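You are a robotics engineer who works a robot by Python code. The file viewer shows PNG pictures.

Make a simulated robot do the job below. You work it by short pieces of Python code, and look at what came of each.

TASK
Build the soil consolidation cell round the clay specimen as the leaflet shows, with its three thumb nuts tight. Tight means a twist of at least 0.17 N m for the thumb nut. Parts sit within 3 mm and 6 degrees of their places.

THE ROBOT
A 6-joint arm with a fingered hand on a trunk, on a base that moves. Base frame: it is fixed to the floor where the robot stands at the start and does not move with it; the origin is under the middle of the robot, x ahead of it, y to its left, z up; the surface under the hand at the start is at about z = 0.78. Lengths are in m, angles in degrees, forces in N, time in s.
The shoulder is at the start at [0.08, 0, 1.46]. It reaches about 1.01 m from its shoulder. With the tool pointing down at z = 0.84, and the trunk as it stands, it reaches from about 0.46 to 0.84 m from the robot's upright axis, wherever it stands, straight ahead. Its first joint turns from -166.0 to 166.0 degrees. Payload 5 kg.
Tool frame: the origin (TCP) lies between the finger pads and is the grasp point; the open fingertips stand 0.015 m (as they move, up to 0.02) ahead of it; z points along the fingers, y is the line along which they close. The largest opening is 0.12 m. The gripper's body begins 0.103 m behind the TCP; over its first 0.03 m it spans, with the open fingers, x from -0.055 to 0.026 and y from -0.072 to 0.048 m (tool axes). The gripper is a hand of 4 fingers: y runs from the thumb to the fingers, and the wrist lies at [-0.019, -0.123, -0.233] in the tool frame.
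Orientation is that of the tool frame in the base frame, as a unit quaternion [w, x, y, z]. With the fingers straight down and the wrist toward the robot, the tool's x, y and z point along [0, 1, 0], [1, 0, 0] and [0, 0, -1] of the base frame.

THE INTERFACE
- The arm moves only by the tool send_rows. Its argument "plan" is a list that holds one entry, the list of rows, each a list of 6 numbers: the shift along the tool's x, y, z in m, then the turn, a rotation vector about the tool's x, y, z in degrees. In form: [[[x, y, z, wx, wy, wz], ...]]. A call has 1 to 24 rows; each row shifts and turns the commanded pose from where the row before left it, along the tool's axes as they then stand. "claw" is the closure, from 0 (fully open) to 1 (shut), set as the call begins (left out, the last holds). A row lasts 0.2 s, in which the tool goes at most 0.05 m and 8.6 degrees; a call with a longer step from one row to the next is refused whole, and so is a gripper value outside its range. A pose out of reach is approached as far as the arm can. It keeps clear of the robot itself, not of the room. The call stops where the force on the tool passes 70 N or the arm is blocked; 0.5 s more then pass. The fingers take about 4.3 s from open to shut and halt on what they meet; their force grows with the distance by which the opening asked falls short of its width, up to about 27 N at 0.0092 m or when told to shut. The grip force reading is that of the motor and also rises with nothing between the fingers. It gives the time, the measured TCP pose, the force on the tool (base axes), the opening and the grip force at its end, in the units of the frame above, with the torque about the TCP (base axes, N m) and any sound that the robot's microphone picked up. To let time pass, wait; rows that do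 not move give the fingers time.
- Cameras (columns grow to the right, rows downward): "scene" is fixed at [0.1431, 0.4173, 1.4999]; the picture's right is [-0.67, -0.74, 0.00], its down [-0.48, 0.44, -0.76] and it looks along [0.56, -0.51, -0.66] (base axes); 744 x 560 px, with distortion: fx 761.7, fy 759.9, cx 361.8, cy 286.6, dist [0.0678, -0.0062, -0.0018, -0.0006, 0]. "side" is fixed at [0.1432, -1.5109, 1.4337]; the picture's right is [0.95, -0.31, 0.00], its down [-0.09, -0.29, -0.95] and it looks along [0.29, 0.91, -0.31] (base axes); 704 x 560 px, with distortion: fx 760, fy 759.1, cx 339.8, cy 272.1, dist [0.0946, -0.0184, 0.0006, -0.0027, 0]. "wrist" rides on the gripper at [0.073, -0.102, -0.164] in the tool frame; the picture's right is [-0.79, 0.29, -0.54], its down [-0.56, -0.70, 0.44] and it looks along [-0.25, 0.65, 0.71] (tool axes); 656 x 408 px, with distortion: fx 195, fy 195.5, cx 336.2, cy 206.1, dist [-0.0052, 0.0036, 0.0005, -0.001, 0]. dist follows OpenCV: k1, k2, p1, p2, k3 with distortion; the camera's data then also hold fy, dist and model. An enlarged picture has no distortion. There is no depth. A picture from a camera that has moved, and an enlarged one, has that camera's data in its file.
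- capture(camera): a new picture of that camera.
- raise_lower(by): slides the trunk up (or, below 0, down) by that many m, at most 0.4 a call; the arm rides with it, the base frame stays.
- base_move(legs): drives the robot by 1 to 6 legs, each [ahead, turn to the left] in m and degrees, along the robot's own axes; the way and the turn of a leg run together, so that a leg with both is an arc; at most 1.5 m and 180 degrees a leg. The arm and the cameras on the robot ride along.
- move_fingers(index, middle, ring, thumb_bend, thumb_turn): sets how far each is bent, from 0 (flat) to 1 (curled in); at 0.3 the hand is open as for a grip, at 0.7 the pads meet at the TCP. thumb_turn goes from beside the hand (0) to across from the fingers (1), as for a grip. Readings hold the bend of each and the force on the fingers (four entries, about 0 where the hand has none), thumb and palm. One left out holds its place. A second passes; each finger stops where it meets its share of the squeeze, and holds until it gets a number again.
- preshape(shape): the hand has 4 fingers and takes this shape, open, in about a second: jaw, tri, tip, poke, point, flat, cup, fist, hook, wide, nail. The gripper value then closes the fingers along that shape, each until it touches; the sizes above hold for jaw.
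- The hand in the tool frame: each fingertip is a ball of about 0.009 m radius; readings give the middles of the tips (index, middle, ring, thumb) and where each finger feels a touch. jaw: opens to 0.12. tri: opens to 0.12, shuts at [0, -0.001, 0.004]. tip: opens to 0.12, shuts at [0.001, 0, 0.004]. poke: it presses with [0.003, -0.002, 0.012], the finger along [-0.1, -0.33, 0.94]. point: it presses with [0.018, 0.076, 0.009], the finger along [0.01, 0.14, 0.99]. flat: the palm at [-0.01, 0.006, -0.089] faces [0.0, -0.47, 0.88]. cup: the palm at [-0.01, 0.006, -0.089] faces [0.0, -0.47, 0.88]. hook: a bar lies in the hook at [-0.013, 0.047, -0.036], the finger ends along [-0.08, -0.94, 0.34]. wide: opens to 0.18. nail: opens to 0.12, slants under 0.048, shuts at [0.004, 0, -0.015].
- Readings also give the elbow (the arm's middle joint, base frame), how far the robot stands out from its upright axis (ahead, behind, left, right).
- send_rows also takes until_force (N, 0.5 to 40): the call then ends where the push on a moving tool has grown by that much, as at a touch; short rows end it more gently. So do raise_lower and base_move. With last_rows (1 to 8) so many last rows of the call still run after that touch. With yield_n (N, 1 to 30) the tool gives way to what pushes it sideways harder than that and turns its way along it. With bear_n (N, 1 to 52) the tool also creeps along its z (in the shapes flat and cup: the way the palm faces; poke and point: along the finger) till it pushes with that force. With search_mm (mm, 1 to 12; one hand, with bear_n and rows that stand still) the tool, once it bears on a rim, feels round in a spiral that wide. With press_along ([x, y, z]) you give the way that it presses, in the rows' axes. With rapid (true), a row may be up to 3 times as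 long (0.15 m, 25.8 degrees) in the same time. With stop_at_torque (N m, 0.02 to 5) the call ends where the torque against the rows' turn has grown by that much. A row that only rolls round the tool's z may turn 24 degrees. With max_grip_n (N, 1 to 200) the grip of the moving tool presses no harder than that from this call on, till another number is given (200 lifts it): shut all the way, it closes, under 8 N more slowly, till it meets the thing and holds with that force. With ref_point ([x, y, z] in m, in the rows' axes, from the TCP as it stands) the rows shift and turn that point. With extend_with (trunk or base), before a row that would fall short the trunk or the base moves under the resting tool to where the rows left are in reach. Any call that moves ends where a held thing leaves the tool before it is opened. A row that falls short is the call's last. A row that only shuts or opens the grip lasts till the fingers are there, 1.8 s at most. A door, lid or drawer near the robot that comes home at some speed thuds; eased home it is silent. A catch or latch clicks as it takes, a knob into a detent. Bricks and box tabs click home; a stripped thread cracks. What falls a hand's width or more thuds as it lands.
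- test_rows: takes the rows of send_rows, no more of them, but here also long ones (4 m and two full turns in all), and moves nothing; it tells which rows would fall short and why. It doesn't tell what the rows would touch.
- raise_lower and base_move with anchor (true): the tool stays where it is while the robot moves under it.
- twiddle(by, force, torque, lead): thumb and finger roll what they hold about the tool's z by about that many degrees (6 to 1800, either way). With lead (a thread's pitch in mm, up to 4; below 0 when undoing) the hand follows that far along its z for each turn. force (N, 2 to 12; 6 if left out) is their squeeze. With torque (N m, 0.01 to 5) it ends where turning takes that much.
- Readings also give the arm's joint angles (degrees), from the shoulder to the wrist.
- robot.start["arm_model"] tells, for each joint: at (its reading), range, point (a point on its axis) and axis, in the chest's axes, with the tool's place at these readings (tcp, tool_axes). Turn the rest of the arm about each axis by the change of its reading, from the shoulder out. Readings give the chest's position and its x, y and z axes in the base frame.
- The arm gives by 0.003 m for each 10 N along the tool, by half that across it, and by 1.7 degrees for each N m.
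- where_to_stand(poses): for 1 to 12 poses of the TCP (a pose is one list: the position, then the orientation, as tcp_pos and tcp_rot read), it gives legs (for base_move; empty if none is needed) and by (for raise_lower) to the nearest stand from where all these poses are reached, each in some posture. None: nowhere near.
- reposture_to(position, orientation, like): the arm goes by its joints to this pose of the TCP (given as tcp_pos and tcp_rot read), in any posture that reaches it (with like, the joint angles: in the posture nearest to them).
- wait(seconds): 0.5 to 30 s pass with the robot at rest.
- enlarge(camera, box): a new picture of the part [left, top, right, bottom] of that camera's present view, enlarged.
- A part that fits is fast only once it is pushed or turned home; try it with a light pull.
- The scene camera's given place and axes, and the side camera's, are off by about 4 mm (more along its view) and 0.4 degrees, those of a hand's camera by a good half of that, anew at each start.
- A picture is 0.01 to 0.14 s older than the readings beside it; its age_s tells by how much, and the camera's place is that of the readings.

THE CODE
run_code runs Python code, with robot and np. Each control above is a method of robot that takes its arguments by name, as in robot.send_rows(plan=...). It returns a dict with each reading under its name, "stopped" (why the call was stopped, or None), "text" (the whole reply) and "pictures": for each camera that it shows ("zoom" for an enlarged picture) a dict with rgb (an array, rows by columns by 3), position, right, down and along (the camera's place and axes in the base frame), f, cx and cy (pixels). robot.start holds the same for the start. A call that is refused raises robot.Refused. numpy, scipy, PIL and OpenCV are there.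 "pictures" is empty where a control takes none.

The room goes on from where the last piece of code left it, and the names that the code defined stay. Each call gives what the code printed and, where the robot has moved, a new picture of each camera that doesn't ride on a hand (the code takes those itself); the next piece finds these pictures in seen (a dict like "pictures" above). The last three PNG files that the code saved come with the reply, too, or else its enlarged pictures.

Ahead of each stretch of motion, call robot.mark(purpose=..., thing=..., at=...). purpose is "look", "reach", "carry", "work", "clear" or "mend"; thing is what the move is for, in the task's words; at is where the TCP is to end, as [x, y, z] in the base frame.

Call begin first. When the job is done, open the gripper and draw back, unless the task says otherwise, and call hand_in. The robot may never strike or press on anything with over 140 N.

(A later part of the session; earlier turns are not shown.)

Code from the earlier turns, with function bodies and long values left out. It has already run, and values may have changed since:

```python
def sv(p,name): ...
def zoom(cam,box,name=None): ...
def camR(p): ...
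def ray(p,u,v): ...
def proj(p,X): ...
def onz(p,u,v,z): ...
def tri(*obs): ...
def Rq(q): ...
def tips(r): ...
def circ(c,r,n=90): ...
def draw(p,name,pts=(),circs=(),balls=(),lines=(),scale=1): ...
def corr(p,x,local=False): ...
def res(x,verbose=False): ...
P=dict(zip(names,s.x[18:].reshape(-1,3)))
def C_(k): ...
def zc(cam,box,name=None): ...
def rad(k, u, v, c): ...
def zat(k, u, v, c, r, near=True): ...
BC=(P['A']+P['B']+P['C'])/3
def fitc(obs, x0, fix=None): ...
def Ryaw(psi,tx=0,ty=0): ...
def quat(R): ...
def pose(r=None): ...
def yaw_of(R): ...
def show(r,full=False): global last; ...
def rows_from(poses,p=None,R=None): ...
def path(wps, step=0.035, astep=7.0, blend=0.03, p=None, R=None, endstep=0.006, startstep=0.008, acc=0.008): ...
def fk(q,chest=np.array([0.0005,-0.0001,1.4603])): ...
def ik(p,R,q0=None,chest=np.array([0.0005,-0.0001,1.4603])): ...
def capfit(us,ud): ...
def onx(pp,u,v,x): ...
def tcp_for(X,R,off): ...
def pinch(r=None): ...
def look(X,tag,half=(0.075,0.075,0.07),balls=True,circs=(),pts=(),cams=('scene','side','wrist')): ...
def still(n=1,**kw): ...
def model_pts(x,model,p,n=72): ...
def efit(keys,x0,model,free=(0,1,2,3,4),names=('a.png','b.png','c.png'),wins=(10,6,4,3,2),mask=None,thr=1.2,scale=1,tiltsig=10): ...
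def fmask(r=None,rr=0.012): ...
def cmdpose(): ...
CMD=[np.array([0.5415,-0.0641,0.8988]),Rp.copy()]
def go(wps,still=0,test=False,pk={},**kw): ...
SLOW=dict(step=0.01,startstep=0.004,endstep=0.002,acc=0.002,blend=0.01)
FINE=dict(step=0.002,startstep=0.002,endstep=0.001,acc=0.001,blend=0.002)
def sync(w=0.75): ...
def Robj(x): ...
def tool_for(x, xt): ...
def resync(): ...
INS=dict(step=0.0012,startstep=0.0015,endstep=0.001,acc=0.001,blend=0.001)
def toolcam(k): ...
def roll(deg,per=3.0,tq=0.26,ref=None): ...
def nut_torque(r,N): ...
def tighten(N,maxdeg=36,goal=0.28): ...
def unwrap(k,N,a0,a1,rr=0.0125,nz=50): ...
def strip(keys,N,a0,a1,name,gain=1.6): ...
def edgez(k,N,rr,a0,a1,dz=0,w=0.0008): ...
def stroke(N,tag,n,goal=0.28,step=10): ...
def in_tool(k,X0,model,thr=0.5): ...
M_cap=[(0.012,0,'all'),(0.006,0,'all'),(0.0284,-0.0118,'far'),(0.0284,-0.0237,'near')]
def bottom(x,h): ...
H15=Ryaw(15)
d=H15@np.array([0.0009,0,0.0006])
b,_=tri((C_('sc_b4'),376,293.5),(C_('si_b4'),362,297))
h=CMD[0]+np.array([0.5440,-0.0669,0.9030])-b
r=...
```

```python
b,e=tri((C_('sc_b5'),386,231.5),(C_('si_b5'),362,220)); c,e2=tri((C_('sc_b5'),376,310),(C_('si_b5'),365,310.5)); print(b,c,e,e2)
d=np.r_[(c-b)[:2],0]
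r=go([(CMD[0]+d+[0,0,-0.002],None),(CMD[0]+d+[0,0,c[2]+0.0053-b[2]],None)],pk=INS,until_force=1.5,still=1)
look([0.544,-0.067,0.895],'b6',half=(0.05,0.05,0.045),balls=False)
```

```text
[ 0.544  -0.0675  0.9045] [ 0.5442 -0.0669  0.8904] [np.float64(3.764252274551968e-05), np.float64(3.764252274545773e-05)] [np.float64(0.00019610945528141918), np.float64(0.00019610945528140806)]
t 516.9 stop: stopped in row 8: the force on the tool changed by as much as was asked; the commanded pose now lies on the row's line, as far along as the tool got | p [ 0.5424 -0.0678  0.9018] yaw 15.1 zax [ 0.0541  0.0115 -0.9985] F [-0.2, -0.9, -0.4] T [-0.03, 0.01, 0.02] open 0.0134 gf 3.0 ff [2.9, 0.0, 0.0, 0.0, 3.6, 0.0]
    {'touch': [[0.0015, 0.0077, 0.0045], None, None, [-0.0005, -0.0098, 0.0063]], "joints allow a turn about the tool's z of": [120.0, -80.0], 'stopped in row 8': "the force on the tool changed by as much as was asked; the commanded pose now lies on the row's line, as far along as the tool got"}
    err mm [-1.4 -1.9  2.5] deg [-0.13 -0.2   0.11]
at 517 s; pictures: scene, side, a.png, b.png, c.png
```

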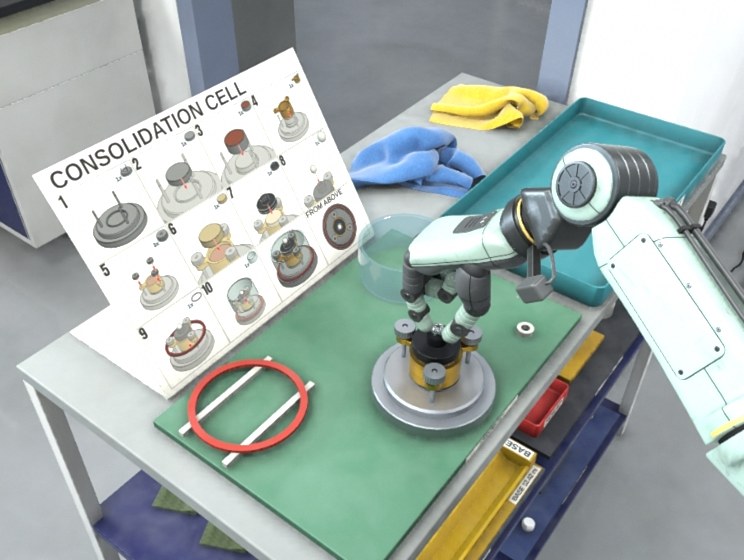

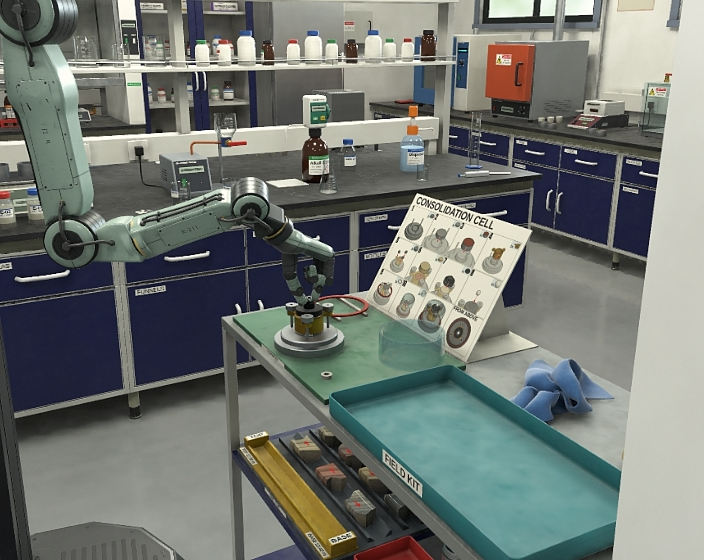

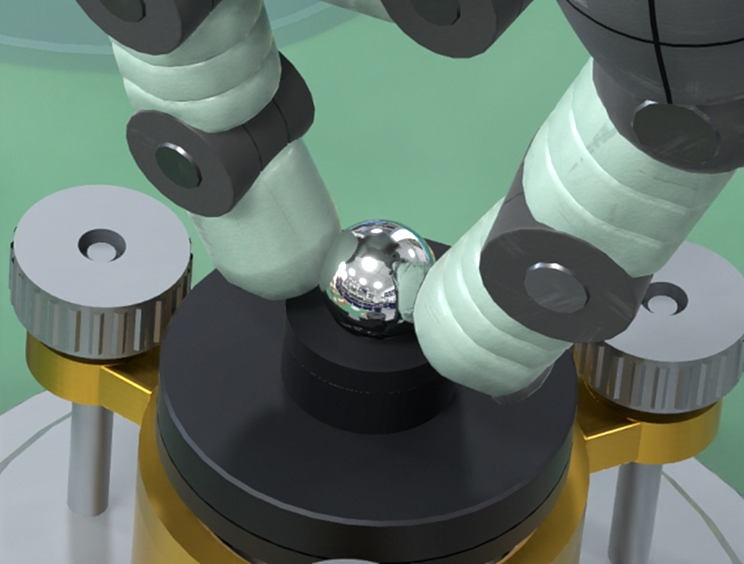

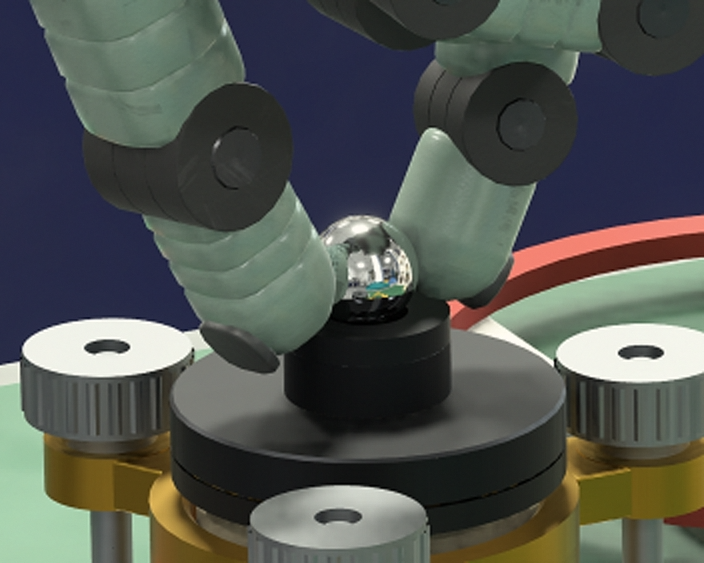

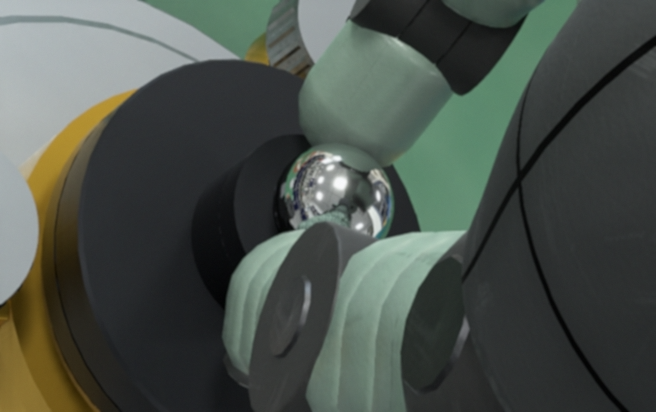

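```python
CMD[0]=np.array([0.5430,-0.0671,0.9014])
robot.mark(purpose='clear',thing='steel ball',at=[0.56,-0.04,0.95])
r=still(1,claw=0.75)
assert r['opening']>0.024
Rw=Ryaw(42,0,-33)
print(ik(np.array([*P['gas'][:2],0.803]),Rw),ik(np.array([*BC[:2],0.82]),Ryaw(52,0,-33)))
r=go([(CMD[0]+[0,0,0.04],None),([0.565,-0.035,0.95],Ryaw(20,-2,-6))],pk=dict(step=0.02,startstep=0.004,acc=0.005,endstep=0.015,blend=0.015))
robot.mark(purpose='reach',thing='red gasket ring',at=[0.670,0.115,0.803])
r=show(robot.preshape(shape='wide')); print(r['fingertips'],r['bend'])
g=np.array([*P['gas'][:2],0.838])
r=go([([*g[:2],0.93],Rw),(g,Rw)],pk=dict(step=0.025,startstep=0.008,acc=0.005,endstep=0.004,blend=0.06),claw=0.14,still=1); print(r['fingertips'],r['bend'],tips(r))
look([0.544,-0.067,0.895],'b7',half=(0.05,0.05,0.045),balls=False,cams=('side',)); 
look([*P['gas'][:2],0.85],'r1',half=(0.14,0.14,0.14),cams=('scene','side'))
draw(C_('si_b7'),'c.png',balls=[([0.5442,-0.0669,0.8957],0.008)]);
```

```text
t 518.6 stop: None | p [ 0.5426 -0.0677  0.9014] yaw 15.1 zax [ 0.0525  0.0127 -0.9985] F [0.5, 1.2, -0.3] T [0.01, 0.0, -0.01] open 0.0299 gf 0.0 ff [0.1, 0.0, 0.0, 0.1, 0.0, 0.0]
    {'mean force': [-0.04, 0.09, 0.41], "joints allow a turn about the tool's z of": [120.0, -80.0]}
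(array([-15.,   9.,   0.,  78., -10., -40., -33.]), 0.0, array([0.1792, 0.0269, 1.0645])) (array([ 18.,  -9.,   0., 101.,  31., -54., -91.]), 0.0, array([0.0561, 0.0078, 1.0523]))
t 520.4 stop: None | p [ 0.5642 -0.0349  0.9504] yaw 20.4 zax [ 0.073  -0.0874 -0.9935] F [0.3, -0.2, -0.1] T [0.02, 0.0, -0.01] open 0.0298 gf 0.0 ff [0.0, 0.0, 0.0, 0.0, 0.1, 0.0]
    {"joints allow a turn about the tool's z of": [110.0, -70.0]}
    err mm [-0.8  0.1  0.4] deg [-0.08 -0.24  0.24]
t 521.3 stop: None | p [ 0.5641 -0.0354  0.9502] yaw 20.2 zax [ 0.0751 -0.0842 -0.9936] F [0.3, 0.3, 0.6] T [-0.03, -0.03, -0.01] open 0.171 gf 0.0 ff [0.0, 0.1, 0.0, 0.0, 0.0, 0.1]
[[0.0062, 0.0952, -0.0173], [-0.0153, 0.0918, -0.0149], [-0.037, 0.0951, -0.0206], [-0.0026, -0.099, -0.0167]] [0.16, 0.19, 0.15, 0.0, 1.0]
t 525.2 stop: None | p [0.67   0.1147 0.8377] yaw 41.9 zax [ 0.3614 -0.401  -0.8418] F [0.3, -0.6, -0.8] T [-0.01, 0.01, 0.01] open 0.1557 gf 0.1 ff [0.0, 0.0, 0.1, 0.0, 0.1, 0.1]
    {"joints allow a turn about the tool's z of": [120.0, -120.0]}
    err mm [-0.3 -0.8 -0.3] deg [ 0.29  0.17 -0.09]
[[0.0082, 0.0848, -0.0078], [-0.014, 0.0872, -0.007], [-0.0366, 0.0872, -0.0107], [0.0, -0.087, -0.0082]] [0.23, 0.22, 0.21, 0.0, 1.0] [[0.7257 0.1796 0.8399]
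 [0.7402 0.167  0.8513]
 [0.7516 0.1543 0.8666]
 [0.6023 0.0599 0.8445]]
at 525 s; pictures: scene, side, a.png, b.png, c.png
```

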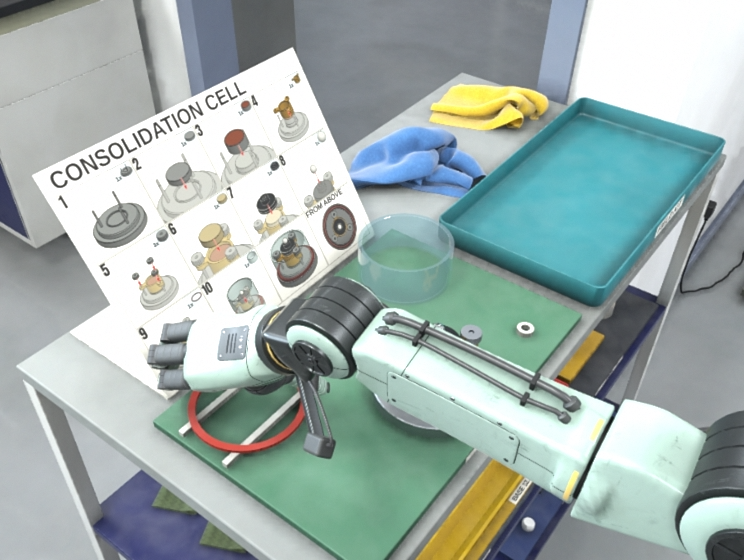

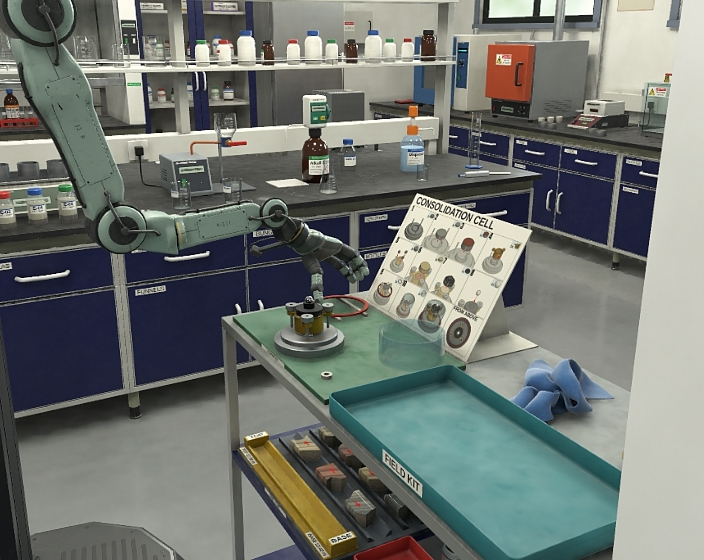

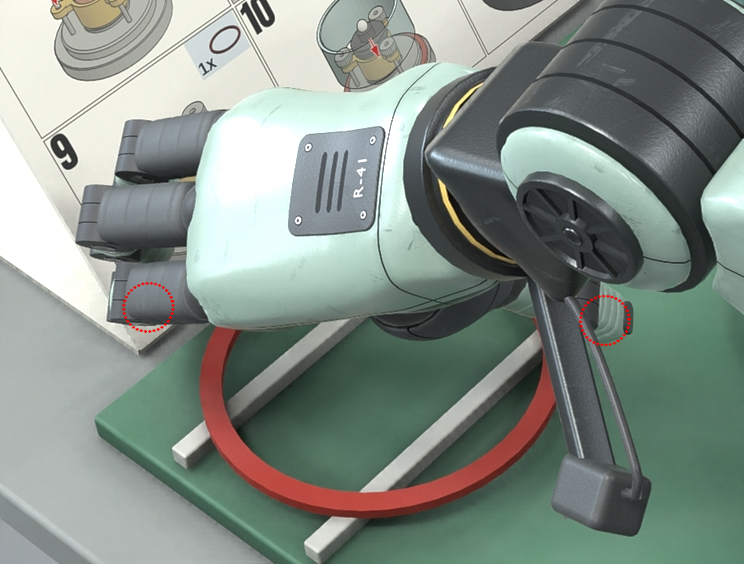

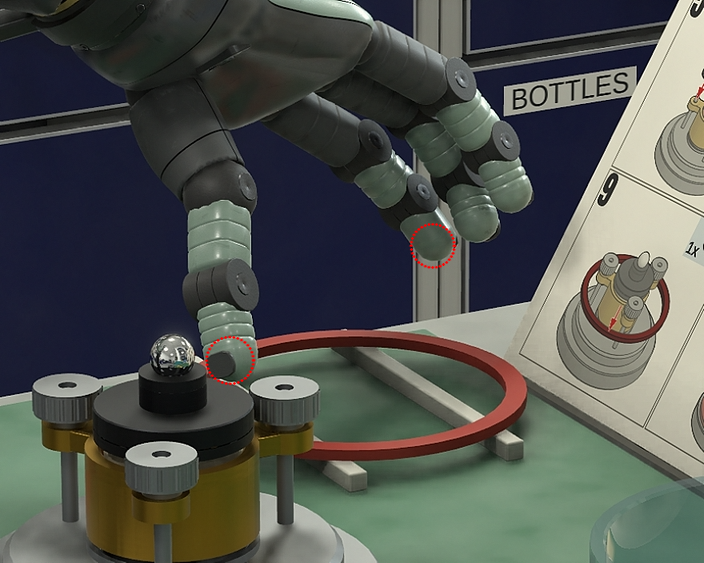

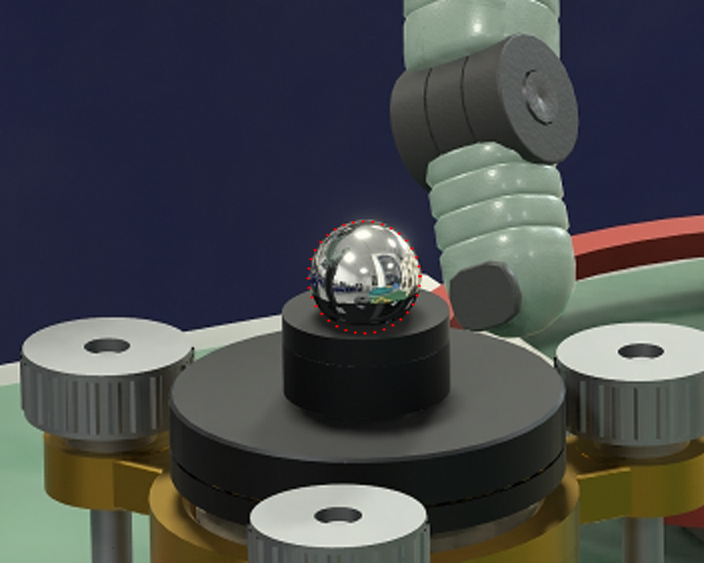

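```python
p,R=pose(); pp=C_('si_r1')
for n,u,v,x_ in [('iDIP',421,191,0.001),('iPIP',372,141,0.003),('rDIP',505,141,-0.045),('rPIP',460,78,-0.046),('tIP',242,285,-0.011),('tMCP',246,190,-0.012)]: print(n,onx(pp,u,v,x_))
def gripframe(I,T,psi,lean):
    I=np.array(I);T=np.array(T);u=(I-T)/np.linalg.norm(I-T); z=np.array([0,0,1.])-u[2]*u; z/=np.linalg.norm(z); G=np.array([np.cross(u,z),u,z]).T
    return Ryaw(psi,0,-lean)@G.T,(I+T)/2
M_gas=[(0.0695,0,'all'),(0.0612,0,'all'),(0.0695,-0.005,'near'),(0.0612,-0.005,'far')]
xg=efit(['sc_gas','si_gas'],P['gas'],M_gas,wins=(5,3,2)); P['gas']=xg[:3]
Rw,OFFW=gripframe([0.008,0.0775,-0.0015],[0,-0.0785,-0.003],43,33)
g=tcp_for([*P['gas'][:2],0.822],Rw,OFFW)
r=go([(g,Rw)],pk=SLOW,claw=0.19,still=2); print(r['fingertips'],r['bend'],tips(r))
look([*P['gas'][:2],0.82],'r2',half=(0.12,0.11,0.12))
est=in_tool('wr_r2',P['gas'],M_gas,thr=1.0); print(est-CMD[0],pose()[0]-CMD[0],cmdpose()[0]-CMD[0])
```

```text
iDIP [ 0.001   0.0857 -0.03  ]
iPIP [ 0.003   0.0741 -0.0578]
rDIP [-0.045   0.0891 -0.032 ]
rPIP [-0.046   0.0799 -0.0634]
tIP [-0.011  -0.072  -0.0313]
tMCP [-0.012  -0.0416 -0.0632]
fit [0.6703 0.1156 0.8058] tilt [ 0.04 -0.3   0.  ] n [430, 427] med res 0.49
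t 526.6 stop: None | p [0.6735 0.1118 0.8216] yaw 40.8 zax [ 0.3808 -0.3902 -0.8383] F [0.1, -0.1, 1.1] T [0.03, 0.0, 0.0] open 0.1457 gf 0.1 ff [0.1, 0.1, 0.0, 0.1, 0.0, 0.1]
    {'mean force': [0.29, -0.01, -0.34], "joints allow a turn about the tool's z of": [110.0, -110.0]}
    err mm [-0.1 -0.7 -0.7] deg [ 0.1  -0.16  0.01]
[[0.0082, 0.082, -0.0036], [-0.0139, 0.0829, -0.0044], [-0.0358, 0.0831, -0.0081], [0.0, -0.0811, -0.005]] [0.24, 0.24, 0.23, 0.0, 1.0] [[0.7297 0.1721 0.8234]
 [0.7419 0.1587 0.8361]
 [0.7523 0.1461 0.8511]
 [0.6103 0.0607 0.8226]]
fit [0.6695 0.1157 0.8058] tilt [0. 0. 0.] n [402] med res 0.49
[ 0.0009 -0.0002  0.0002] [-0.0001 -0.0007 -0.0007] [0.0004 0.0005 0.0013]
at 527 s; pictures: scene, side, a.png, b.png, c.png
```

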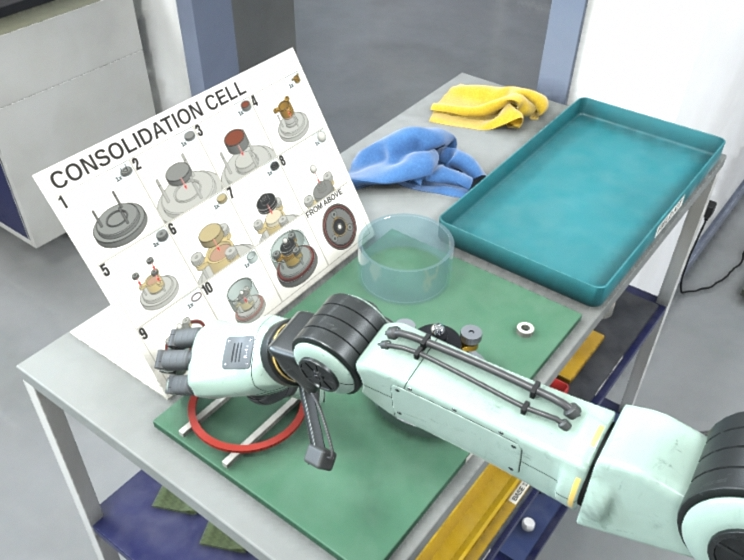

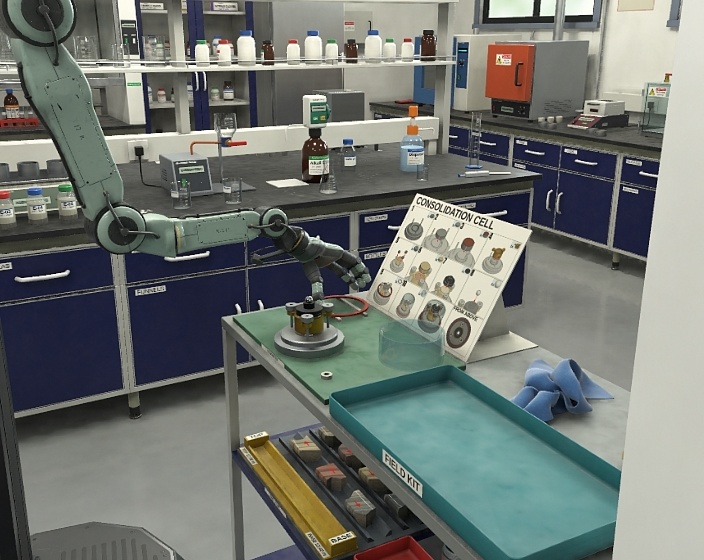

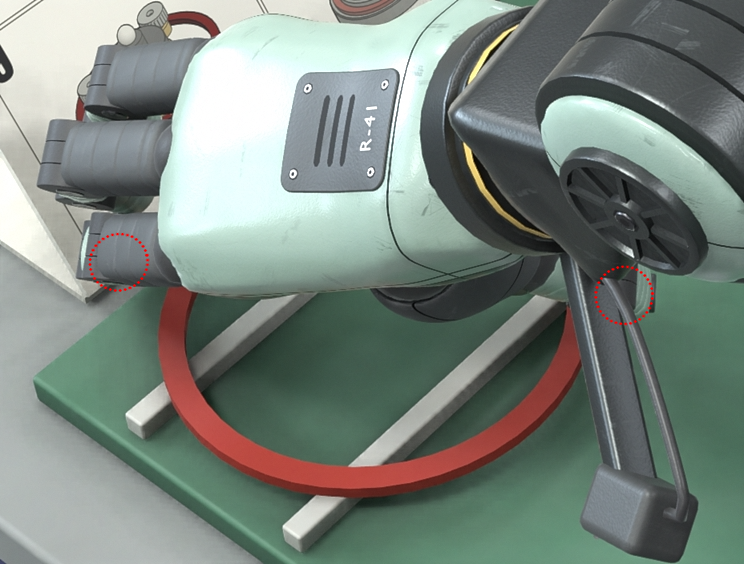

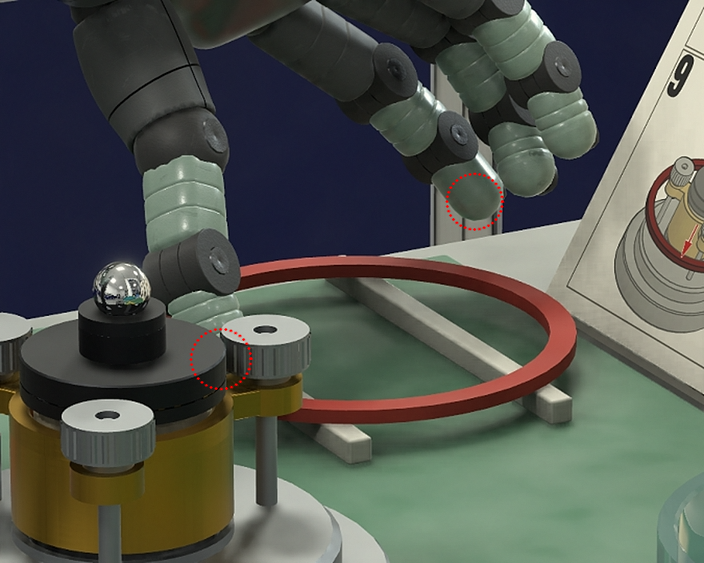

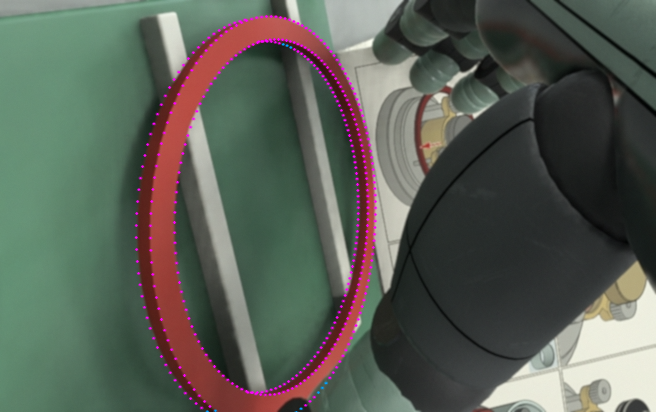

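```python
CMD[0]=CMD[0]+[0.0005,0.0002,0]
g=tcp_for([*P['gas'][:2],0.8036],Rw,OFFW)
r=go([(g+[0,0,0.012],Rw),(g,Rw)],pk=dict(step=0.006,startstep=0.004,endstep=0.001,acc=0.001,blend=0.005),until_force=3)
r=still(3,claw=0.28,max_grip_n=6); print(r['fingertips'],tips(r))
look([*P['gas'][:2],0.81],'r3',half=(0.11,0.10,0.13))
x=efit(['sc_r3','si_r3'],P['gas'],M_gas,wins=(6,4,3,2),names=(None,None)); print(x[:3]-P['gas'])
```

```text
t 528.4 stop: None | p [0.6736 0.1125 0.8034] yaw 41.0 zax [ 0.3794 -0.3909 -0.8386] F [-0.2, -0.4, 0.0] T [0.0, -0.03, 0.02] open 0.1457 gf 0.0 ff [0.0, 0.1, 0.0, 0.0, 0.0, 0.0]
    {"joints allow a turn about the tool's z of": [100.0, -110.0]}
    err mm [-0.   0.  -0.5] deg [-0.02  0.01  0.17]
t 529.8 stop: None | p [0.6735 0.1119 0.8045] yaw 41.0 zax [ 0.3807 -0.3878 -0.8395] F [-1.6, 0.1, 2.0] T [0.08, -0.05, 0.02] open 0.1341 gf 5.9 ff [4.8, 0.0, 0.1, 0.0, 5.9, 0.1]
    {'mean force': [-0.42, -0.32, 0.68], 'touch': [[0.0099, 0.0701, -0.0021], None, None, [-0.0012, -0.0694, -0.0018]], "joints allow a turn about the tool's z of": [100.0, -110.0]}
[[0.0079, 0.078, 0.0003], [-0.014, 0.074, 0.0007], [-0.0363, 0.0705, 0.0003], [0.0002, -0.0765, -0.0023]] [[0.7282 0.168  0.8031]
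 [0.7371 0.151  0.8144]
 [0.7462 0.1344 0.8267]
 [0.6148 0.0628 0.8033]]
fit [0.6708 0.1159 0.806 ] tilt [0.02 0.46 0.  ] n [337, 365] med res 0.45
[0.0005 0.0003 0.0002]
at 530 s; pictures: scene, side, a.png, b.png, c.png
```

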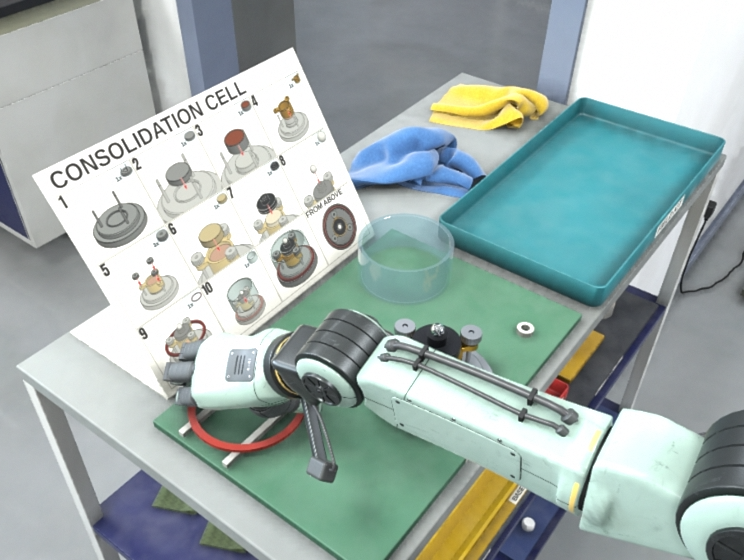

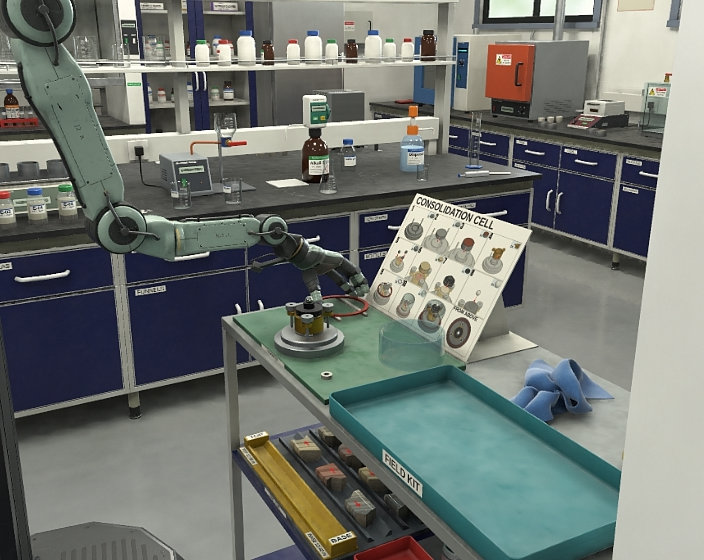

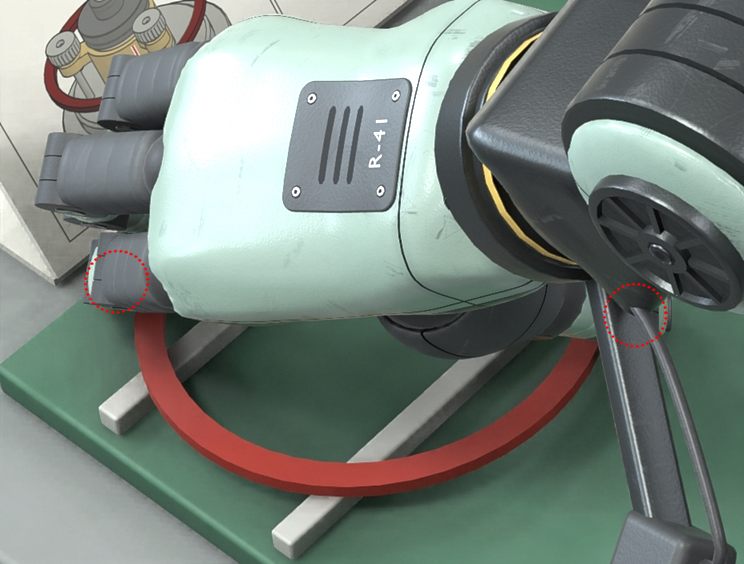

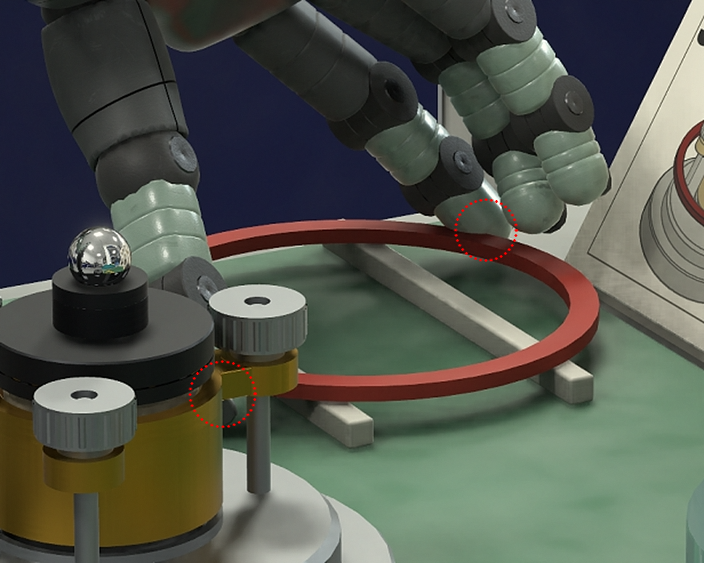

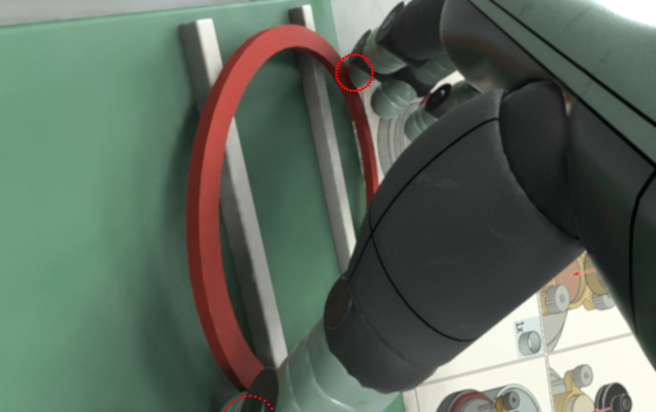

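```python
robot.mark(purpose='carry',thing='red gasket ring',at=[0.547,-0.070,0.820])
r=go([(CMD[0]+[0,0,0.012],None)],pk=dict(step=0.005,startstep=0.002,endstep=0.004,acc=0.0015))
look([*P['gas'][:2],0.82],'r4',half=(0.11,0.10,0.13),cams=('scene','side'))
x=efit(['sc_r4','si_r4'],P['gas']+[0,0,0.011],M_gas,wins=(10,6,4,3,2)); print(x[:3]-P['gas'])
assert np.hypot(x[3],x[4])<3 and x[2]>0.813
h,Rh=tool_for([*x[:3],0,0,43],[*BC[:2],0.892,0,0,54])
wps=[([*CMD[0][:2],0.935],None),([*h[:2],0.935],Rh),(h,Rh)]; pk=dict(step=0.022,blend=0.028,startstep=0.005,acc=0.004,endstep=0.003)
go(wps,pk=pk,test=True)
r=go(wps,pk=pk,still=1)
look([*BC[:2],0.87],'r5',half=(0.10,0.10,0.12))
x=efit(['sc_r5','si_r5'],[*BC[:2],0.892],M_gas,wins=(14,10,6,4,3,2)); print(x[:2]-BC[:2])
```

```text
t 531.2 stop: None | p [0.6726 0.1131 0.8159] yaw 40.9 zax [ 0.3813 -0.39   -0.8381] F [0.3, -0.2, 0.1] T [0.0, 0.02, -0.02] open 0.1367 gf 5.8 ff [5.6, 0.1, 0.0, 0.0, 6.1, 0.0]
    {'touch': [[0.0098, 0.0696, -0.0026], None, None, [0.0005, -0.0691, -0.0033]], "joints allow a turn about the tool's z of": [110.0, -110.0]}
    err mm [-1.   0.6 -0. ] deg [ 0.07 -0.15  0.11]
fit [0.6708 0.1164 0.8162] tilt [-0.42  0.69  0.  ] n [334, 363] med res 0.48
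[0.0005 0.0008 0.0104]
22 every row is in reach
fingertips at the last pose, as now bent (base frame): [[0.589, -0.006, 0.891], [0.602, -0.02, 0.901], [0.614, -0.034, 0.914], [0.498, -0.13, 0.891]]
t 535.8 stop: None | p [ 0.5469 -0.0721  0.8913] yaw 51.7 zax [ 0.4456 -0.3158 -0.8377] F [-0.9, 0.4, -0.1] T [0.04, 0.04, 0.02] open 0.1358 gf 5.6 ff [4.7, 0.1, 0.0, 0.0, 5.3, 0.0]
    {'touch': [[0.0091, 0.0698, -0.0014], None, None, [0.0003, -0.0688, -0.0026]], "joints allow a turn about the tool's z of": [30.0, -100.0]}
    err mm [-0.4 -1.5 -0.4] deg [-0.16 -0.01 -0.14]
fit [ 0.5438 -0.067   0.8925] tilt [-0.98  0.6   0.  ] n [333, 411] med res 0.49
[0.0001 0.0003]
at 536 s; pictures: scene, side, c.png, a.png, b.png
```

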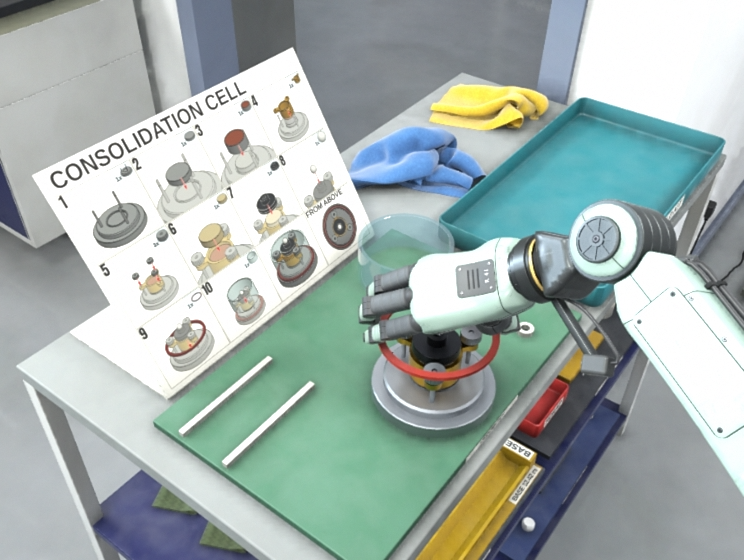

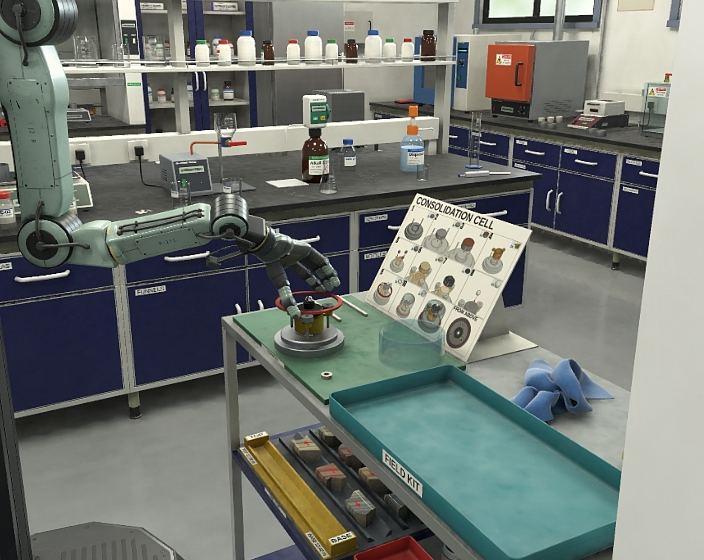

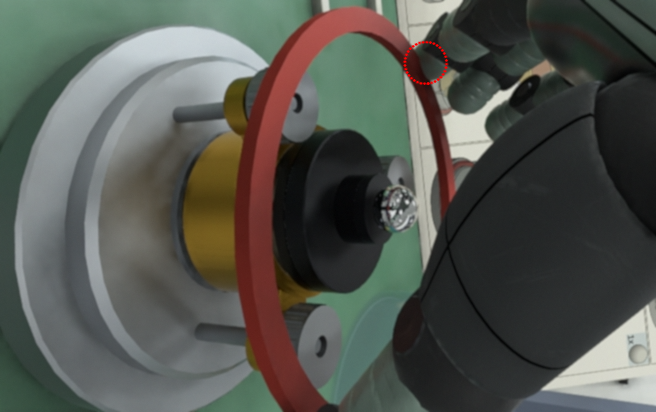

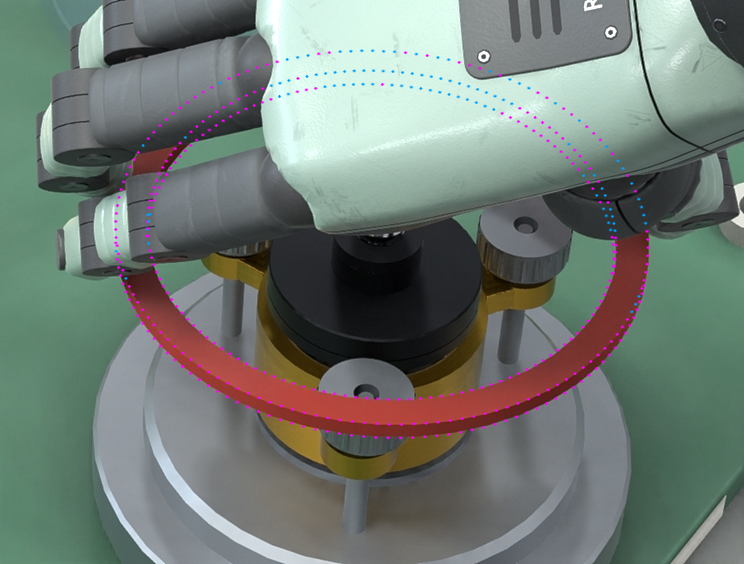

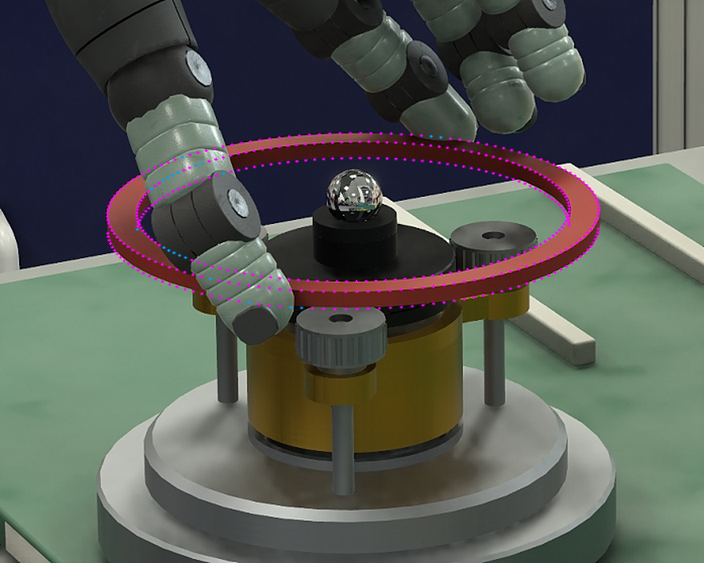

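```python
M_base=[(0.0583,0,'all'),(0.0608,-0.0025,'near'),(0.0749,-0.0142,'near')]
xb=efit(['sc_r5','si_r5'],[*BC[:2],0.825],M_base,free=(0,1,2),wins=(4,3,2),names=(None,None))
xb0=efit(['sc_base','si_base'],[*BC[:2],0.825],M_base,free=(0,1,2),wins=(4,3,2),names=(None,None))
tb=xb[:2].copy()
h,Rh=tool_for([*x[:5],0],[*tb,0.837,-0.1,0.2,0])
wps=[([*h[:2],CMD[0][2]-0.008],Rh),(h,Rh)]
go(wps+[(h-[0,0,0.02],Rh)],pk=SLOW,test=True)
r=go(wps,pk=SLOW,until_force=2,still=1)
look([*BC[:2],0.85],'r6',half=(0.10,0.10,0.12),balls=False)
x=efit(['sc_r6','si_r6'],[*tb,0.837],M_gas,wins=(8,6,4,3,2)); print(x[:2]-tb)
```

```text
fit [ 0.5436 -0.067   0.8251] tilt [0. 0. 0.] n [172, 197] med res 0.26
fit [ 0.5437 -0.0673  0.8251] tilt [0. 0. 0.] n [226, 228] med res 0.18
12 every row is in reach
fingertips at the last pose, as now bent (base frame): [[0.589, -0.006, 0.816], [0.602, -0.021, 0.827], [0.614, -0.035, 0.839], [0.498, -0.131, 0.814]]
t 538.9 stop: None | p [ 0.548  -0.0708  0.8355] yaw 51.6 zax [ 0.4492 -0.3063 -0.8393] F [-0.2, 0.8, -0.4] T [-0.02, 0.02, 0.02] open 0.1358 gf 6.0 ff [4.8, 0.0, 0.1, 0.0, 5.2, 0.0]
    {'touch': [[0.0094, 0.0698, -0.0013], None, None, [0.0, -0.0686, -0.0027]], "joints allow a turn about the tool's z of": [40.0, -120.0]}
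    err mm [ 1.  -0.2 -0.7] deg [-0.37  0.13 -0.19]
fit [ 0.5436 -0.0676  0.8366] tilt [-0.17  0.26  0.  ] n [311, 376] med res 0.50
[-0.     -0.0006]
at 539 s; pictures: scene, side, c.png, a.png, b.png
```

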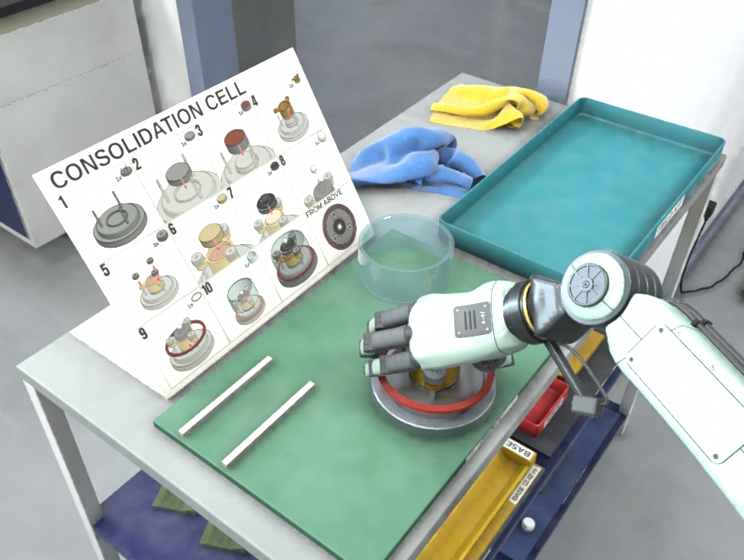

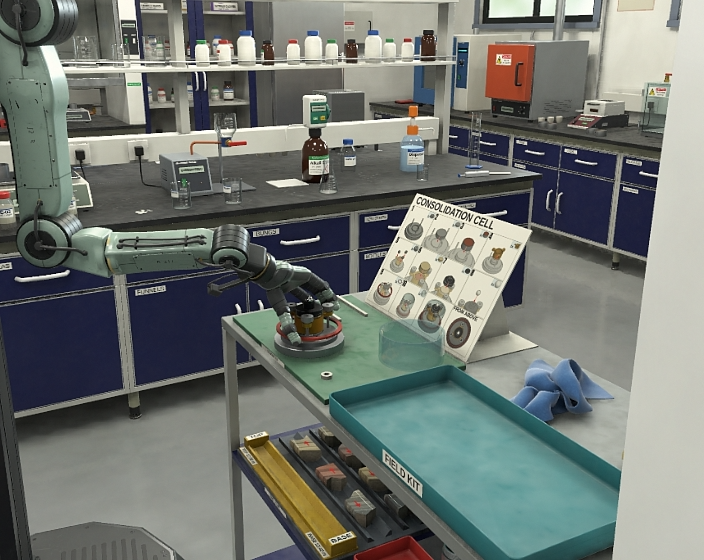

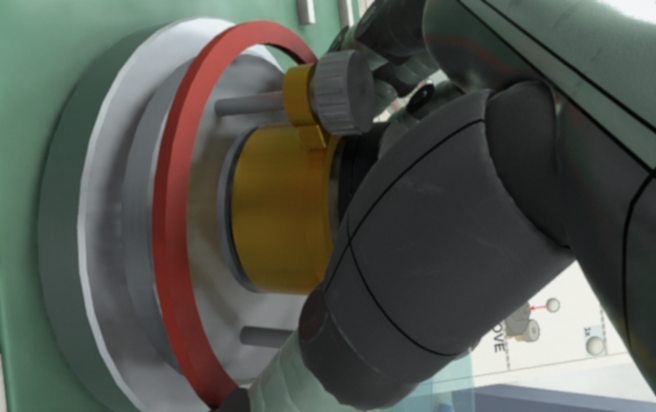

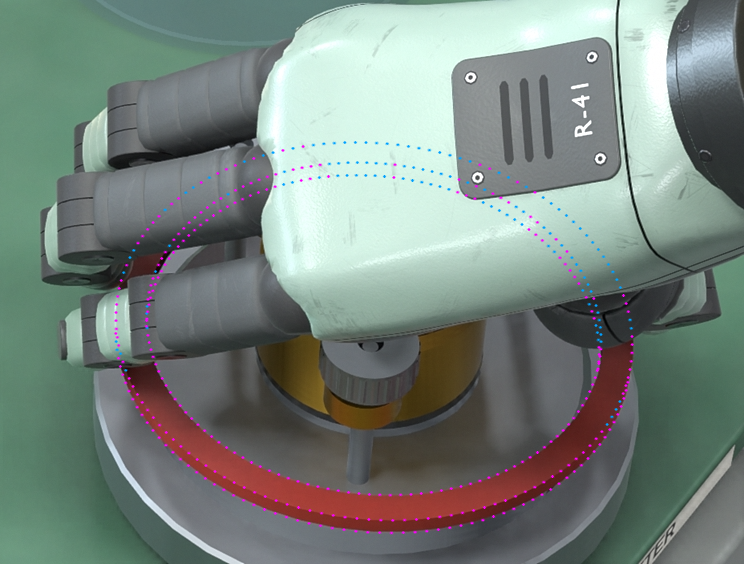

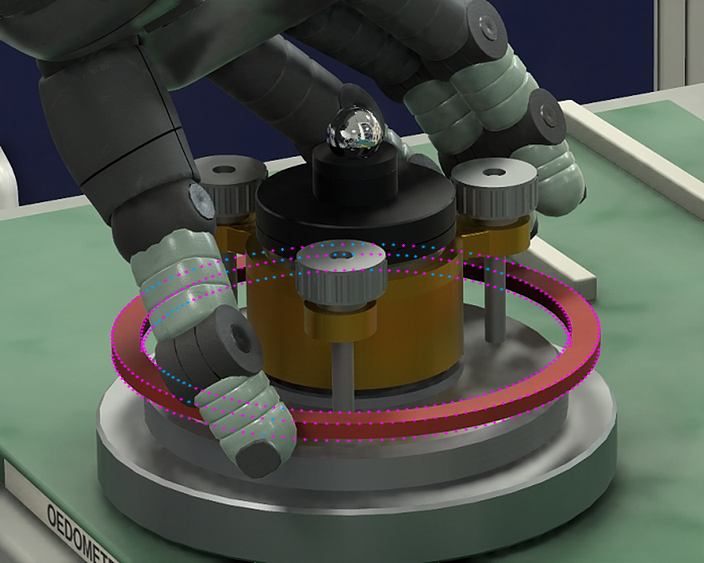

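```python
d=np.r_[tb-x[:2],0]
r=go([(CMD[0]+d+[0,0,-0.002],None),(CMD[0]+d+[0,0,-0.018],None)],pk=dict(step=0.0015,startstep=0.002,endstep=0.001,acc=0.001,blend=0.001),until_force=2.5)
look([*BC[:2],0.85],'r7',half=(0.10,0.10,0.12),balls=False)
x=efit(['sc_r7','si_r7'],[*tb,pose()[0][2]+0.0005],M_gas[:3],wins=(8,6,4,3,2)); print(x[:2]-tb)
```

```text
t 542.2 stop: stopped in row 13: the force on the tool changed by as much as was asked; the commanded pose now lies on the row's line, as far along as the tool got | p [ 0.5456 -0.0709  0.8213] yaw 51.8 zax [ 0.4494 -0.3056 -0.8395] F [-0.5, 0.0, 2.0] T [-0.1, 0.05, 0.0] open 0.1358 gf 5.9 ff [4.7, 0.1, 0.0, 0.0, 6.5, 0.0]
    {'touch': [[0.0098, 0.0697, -0.0013], None, None, [0.0006, -0.0701, -0.0023]], "joints allow a turn about the tool's z of": [40.0, -120.0], 'stopped in row 13': "the force on the tool changed by as much as was asked; the commanded pose now lies on the row's line, as far along as the tool got"}
    err mm [-1.5 -0.9  3.1] deg [-0.39  0.17 -0.05]
fit [ 0.5432 -0.0673  0.8207] tilt [-0.69  0.39  0.  ] n [250, 296] med res 0.40
[-0.0004 -0.0003]
at 542 s; pictures: scene, side, c.png, a.png, b.png
```

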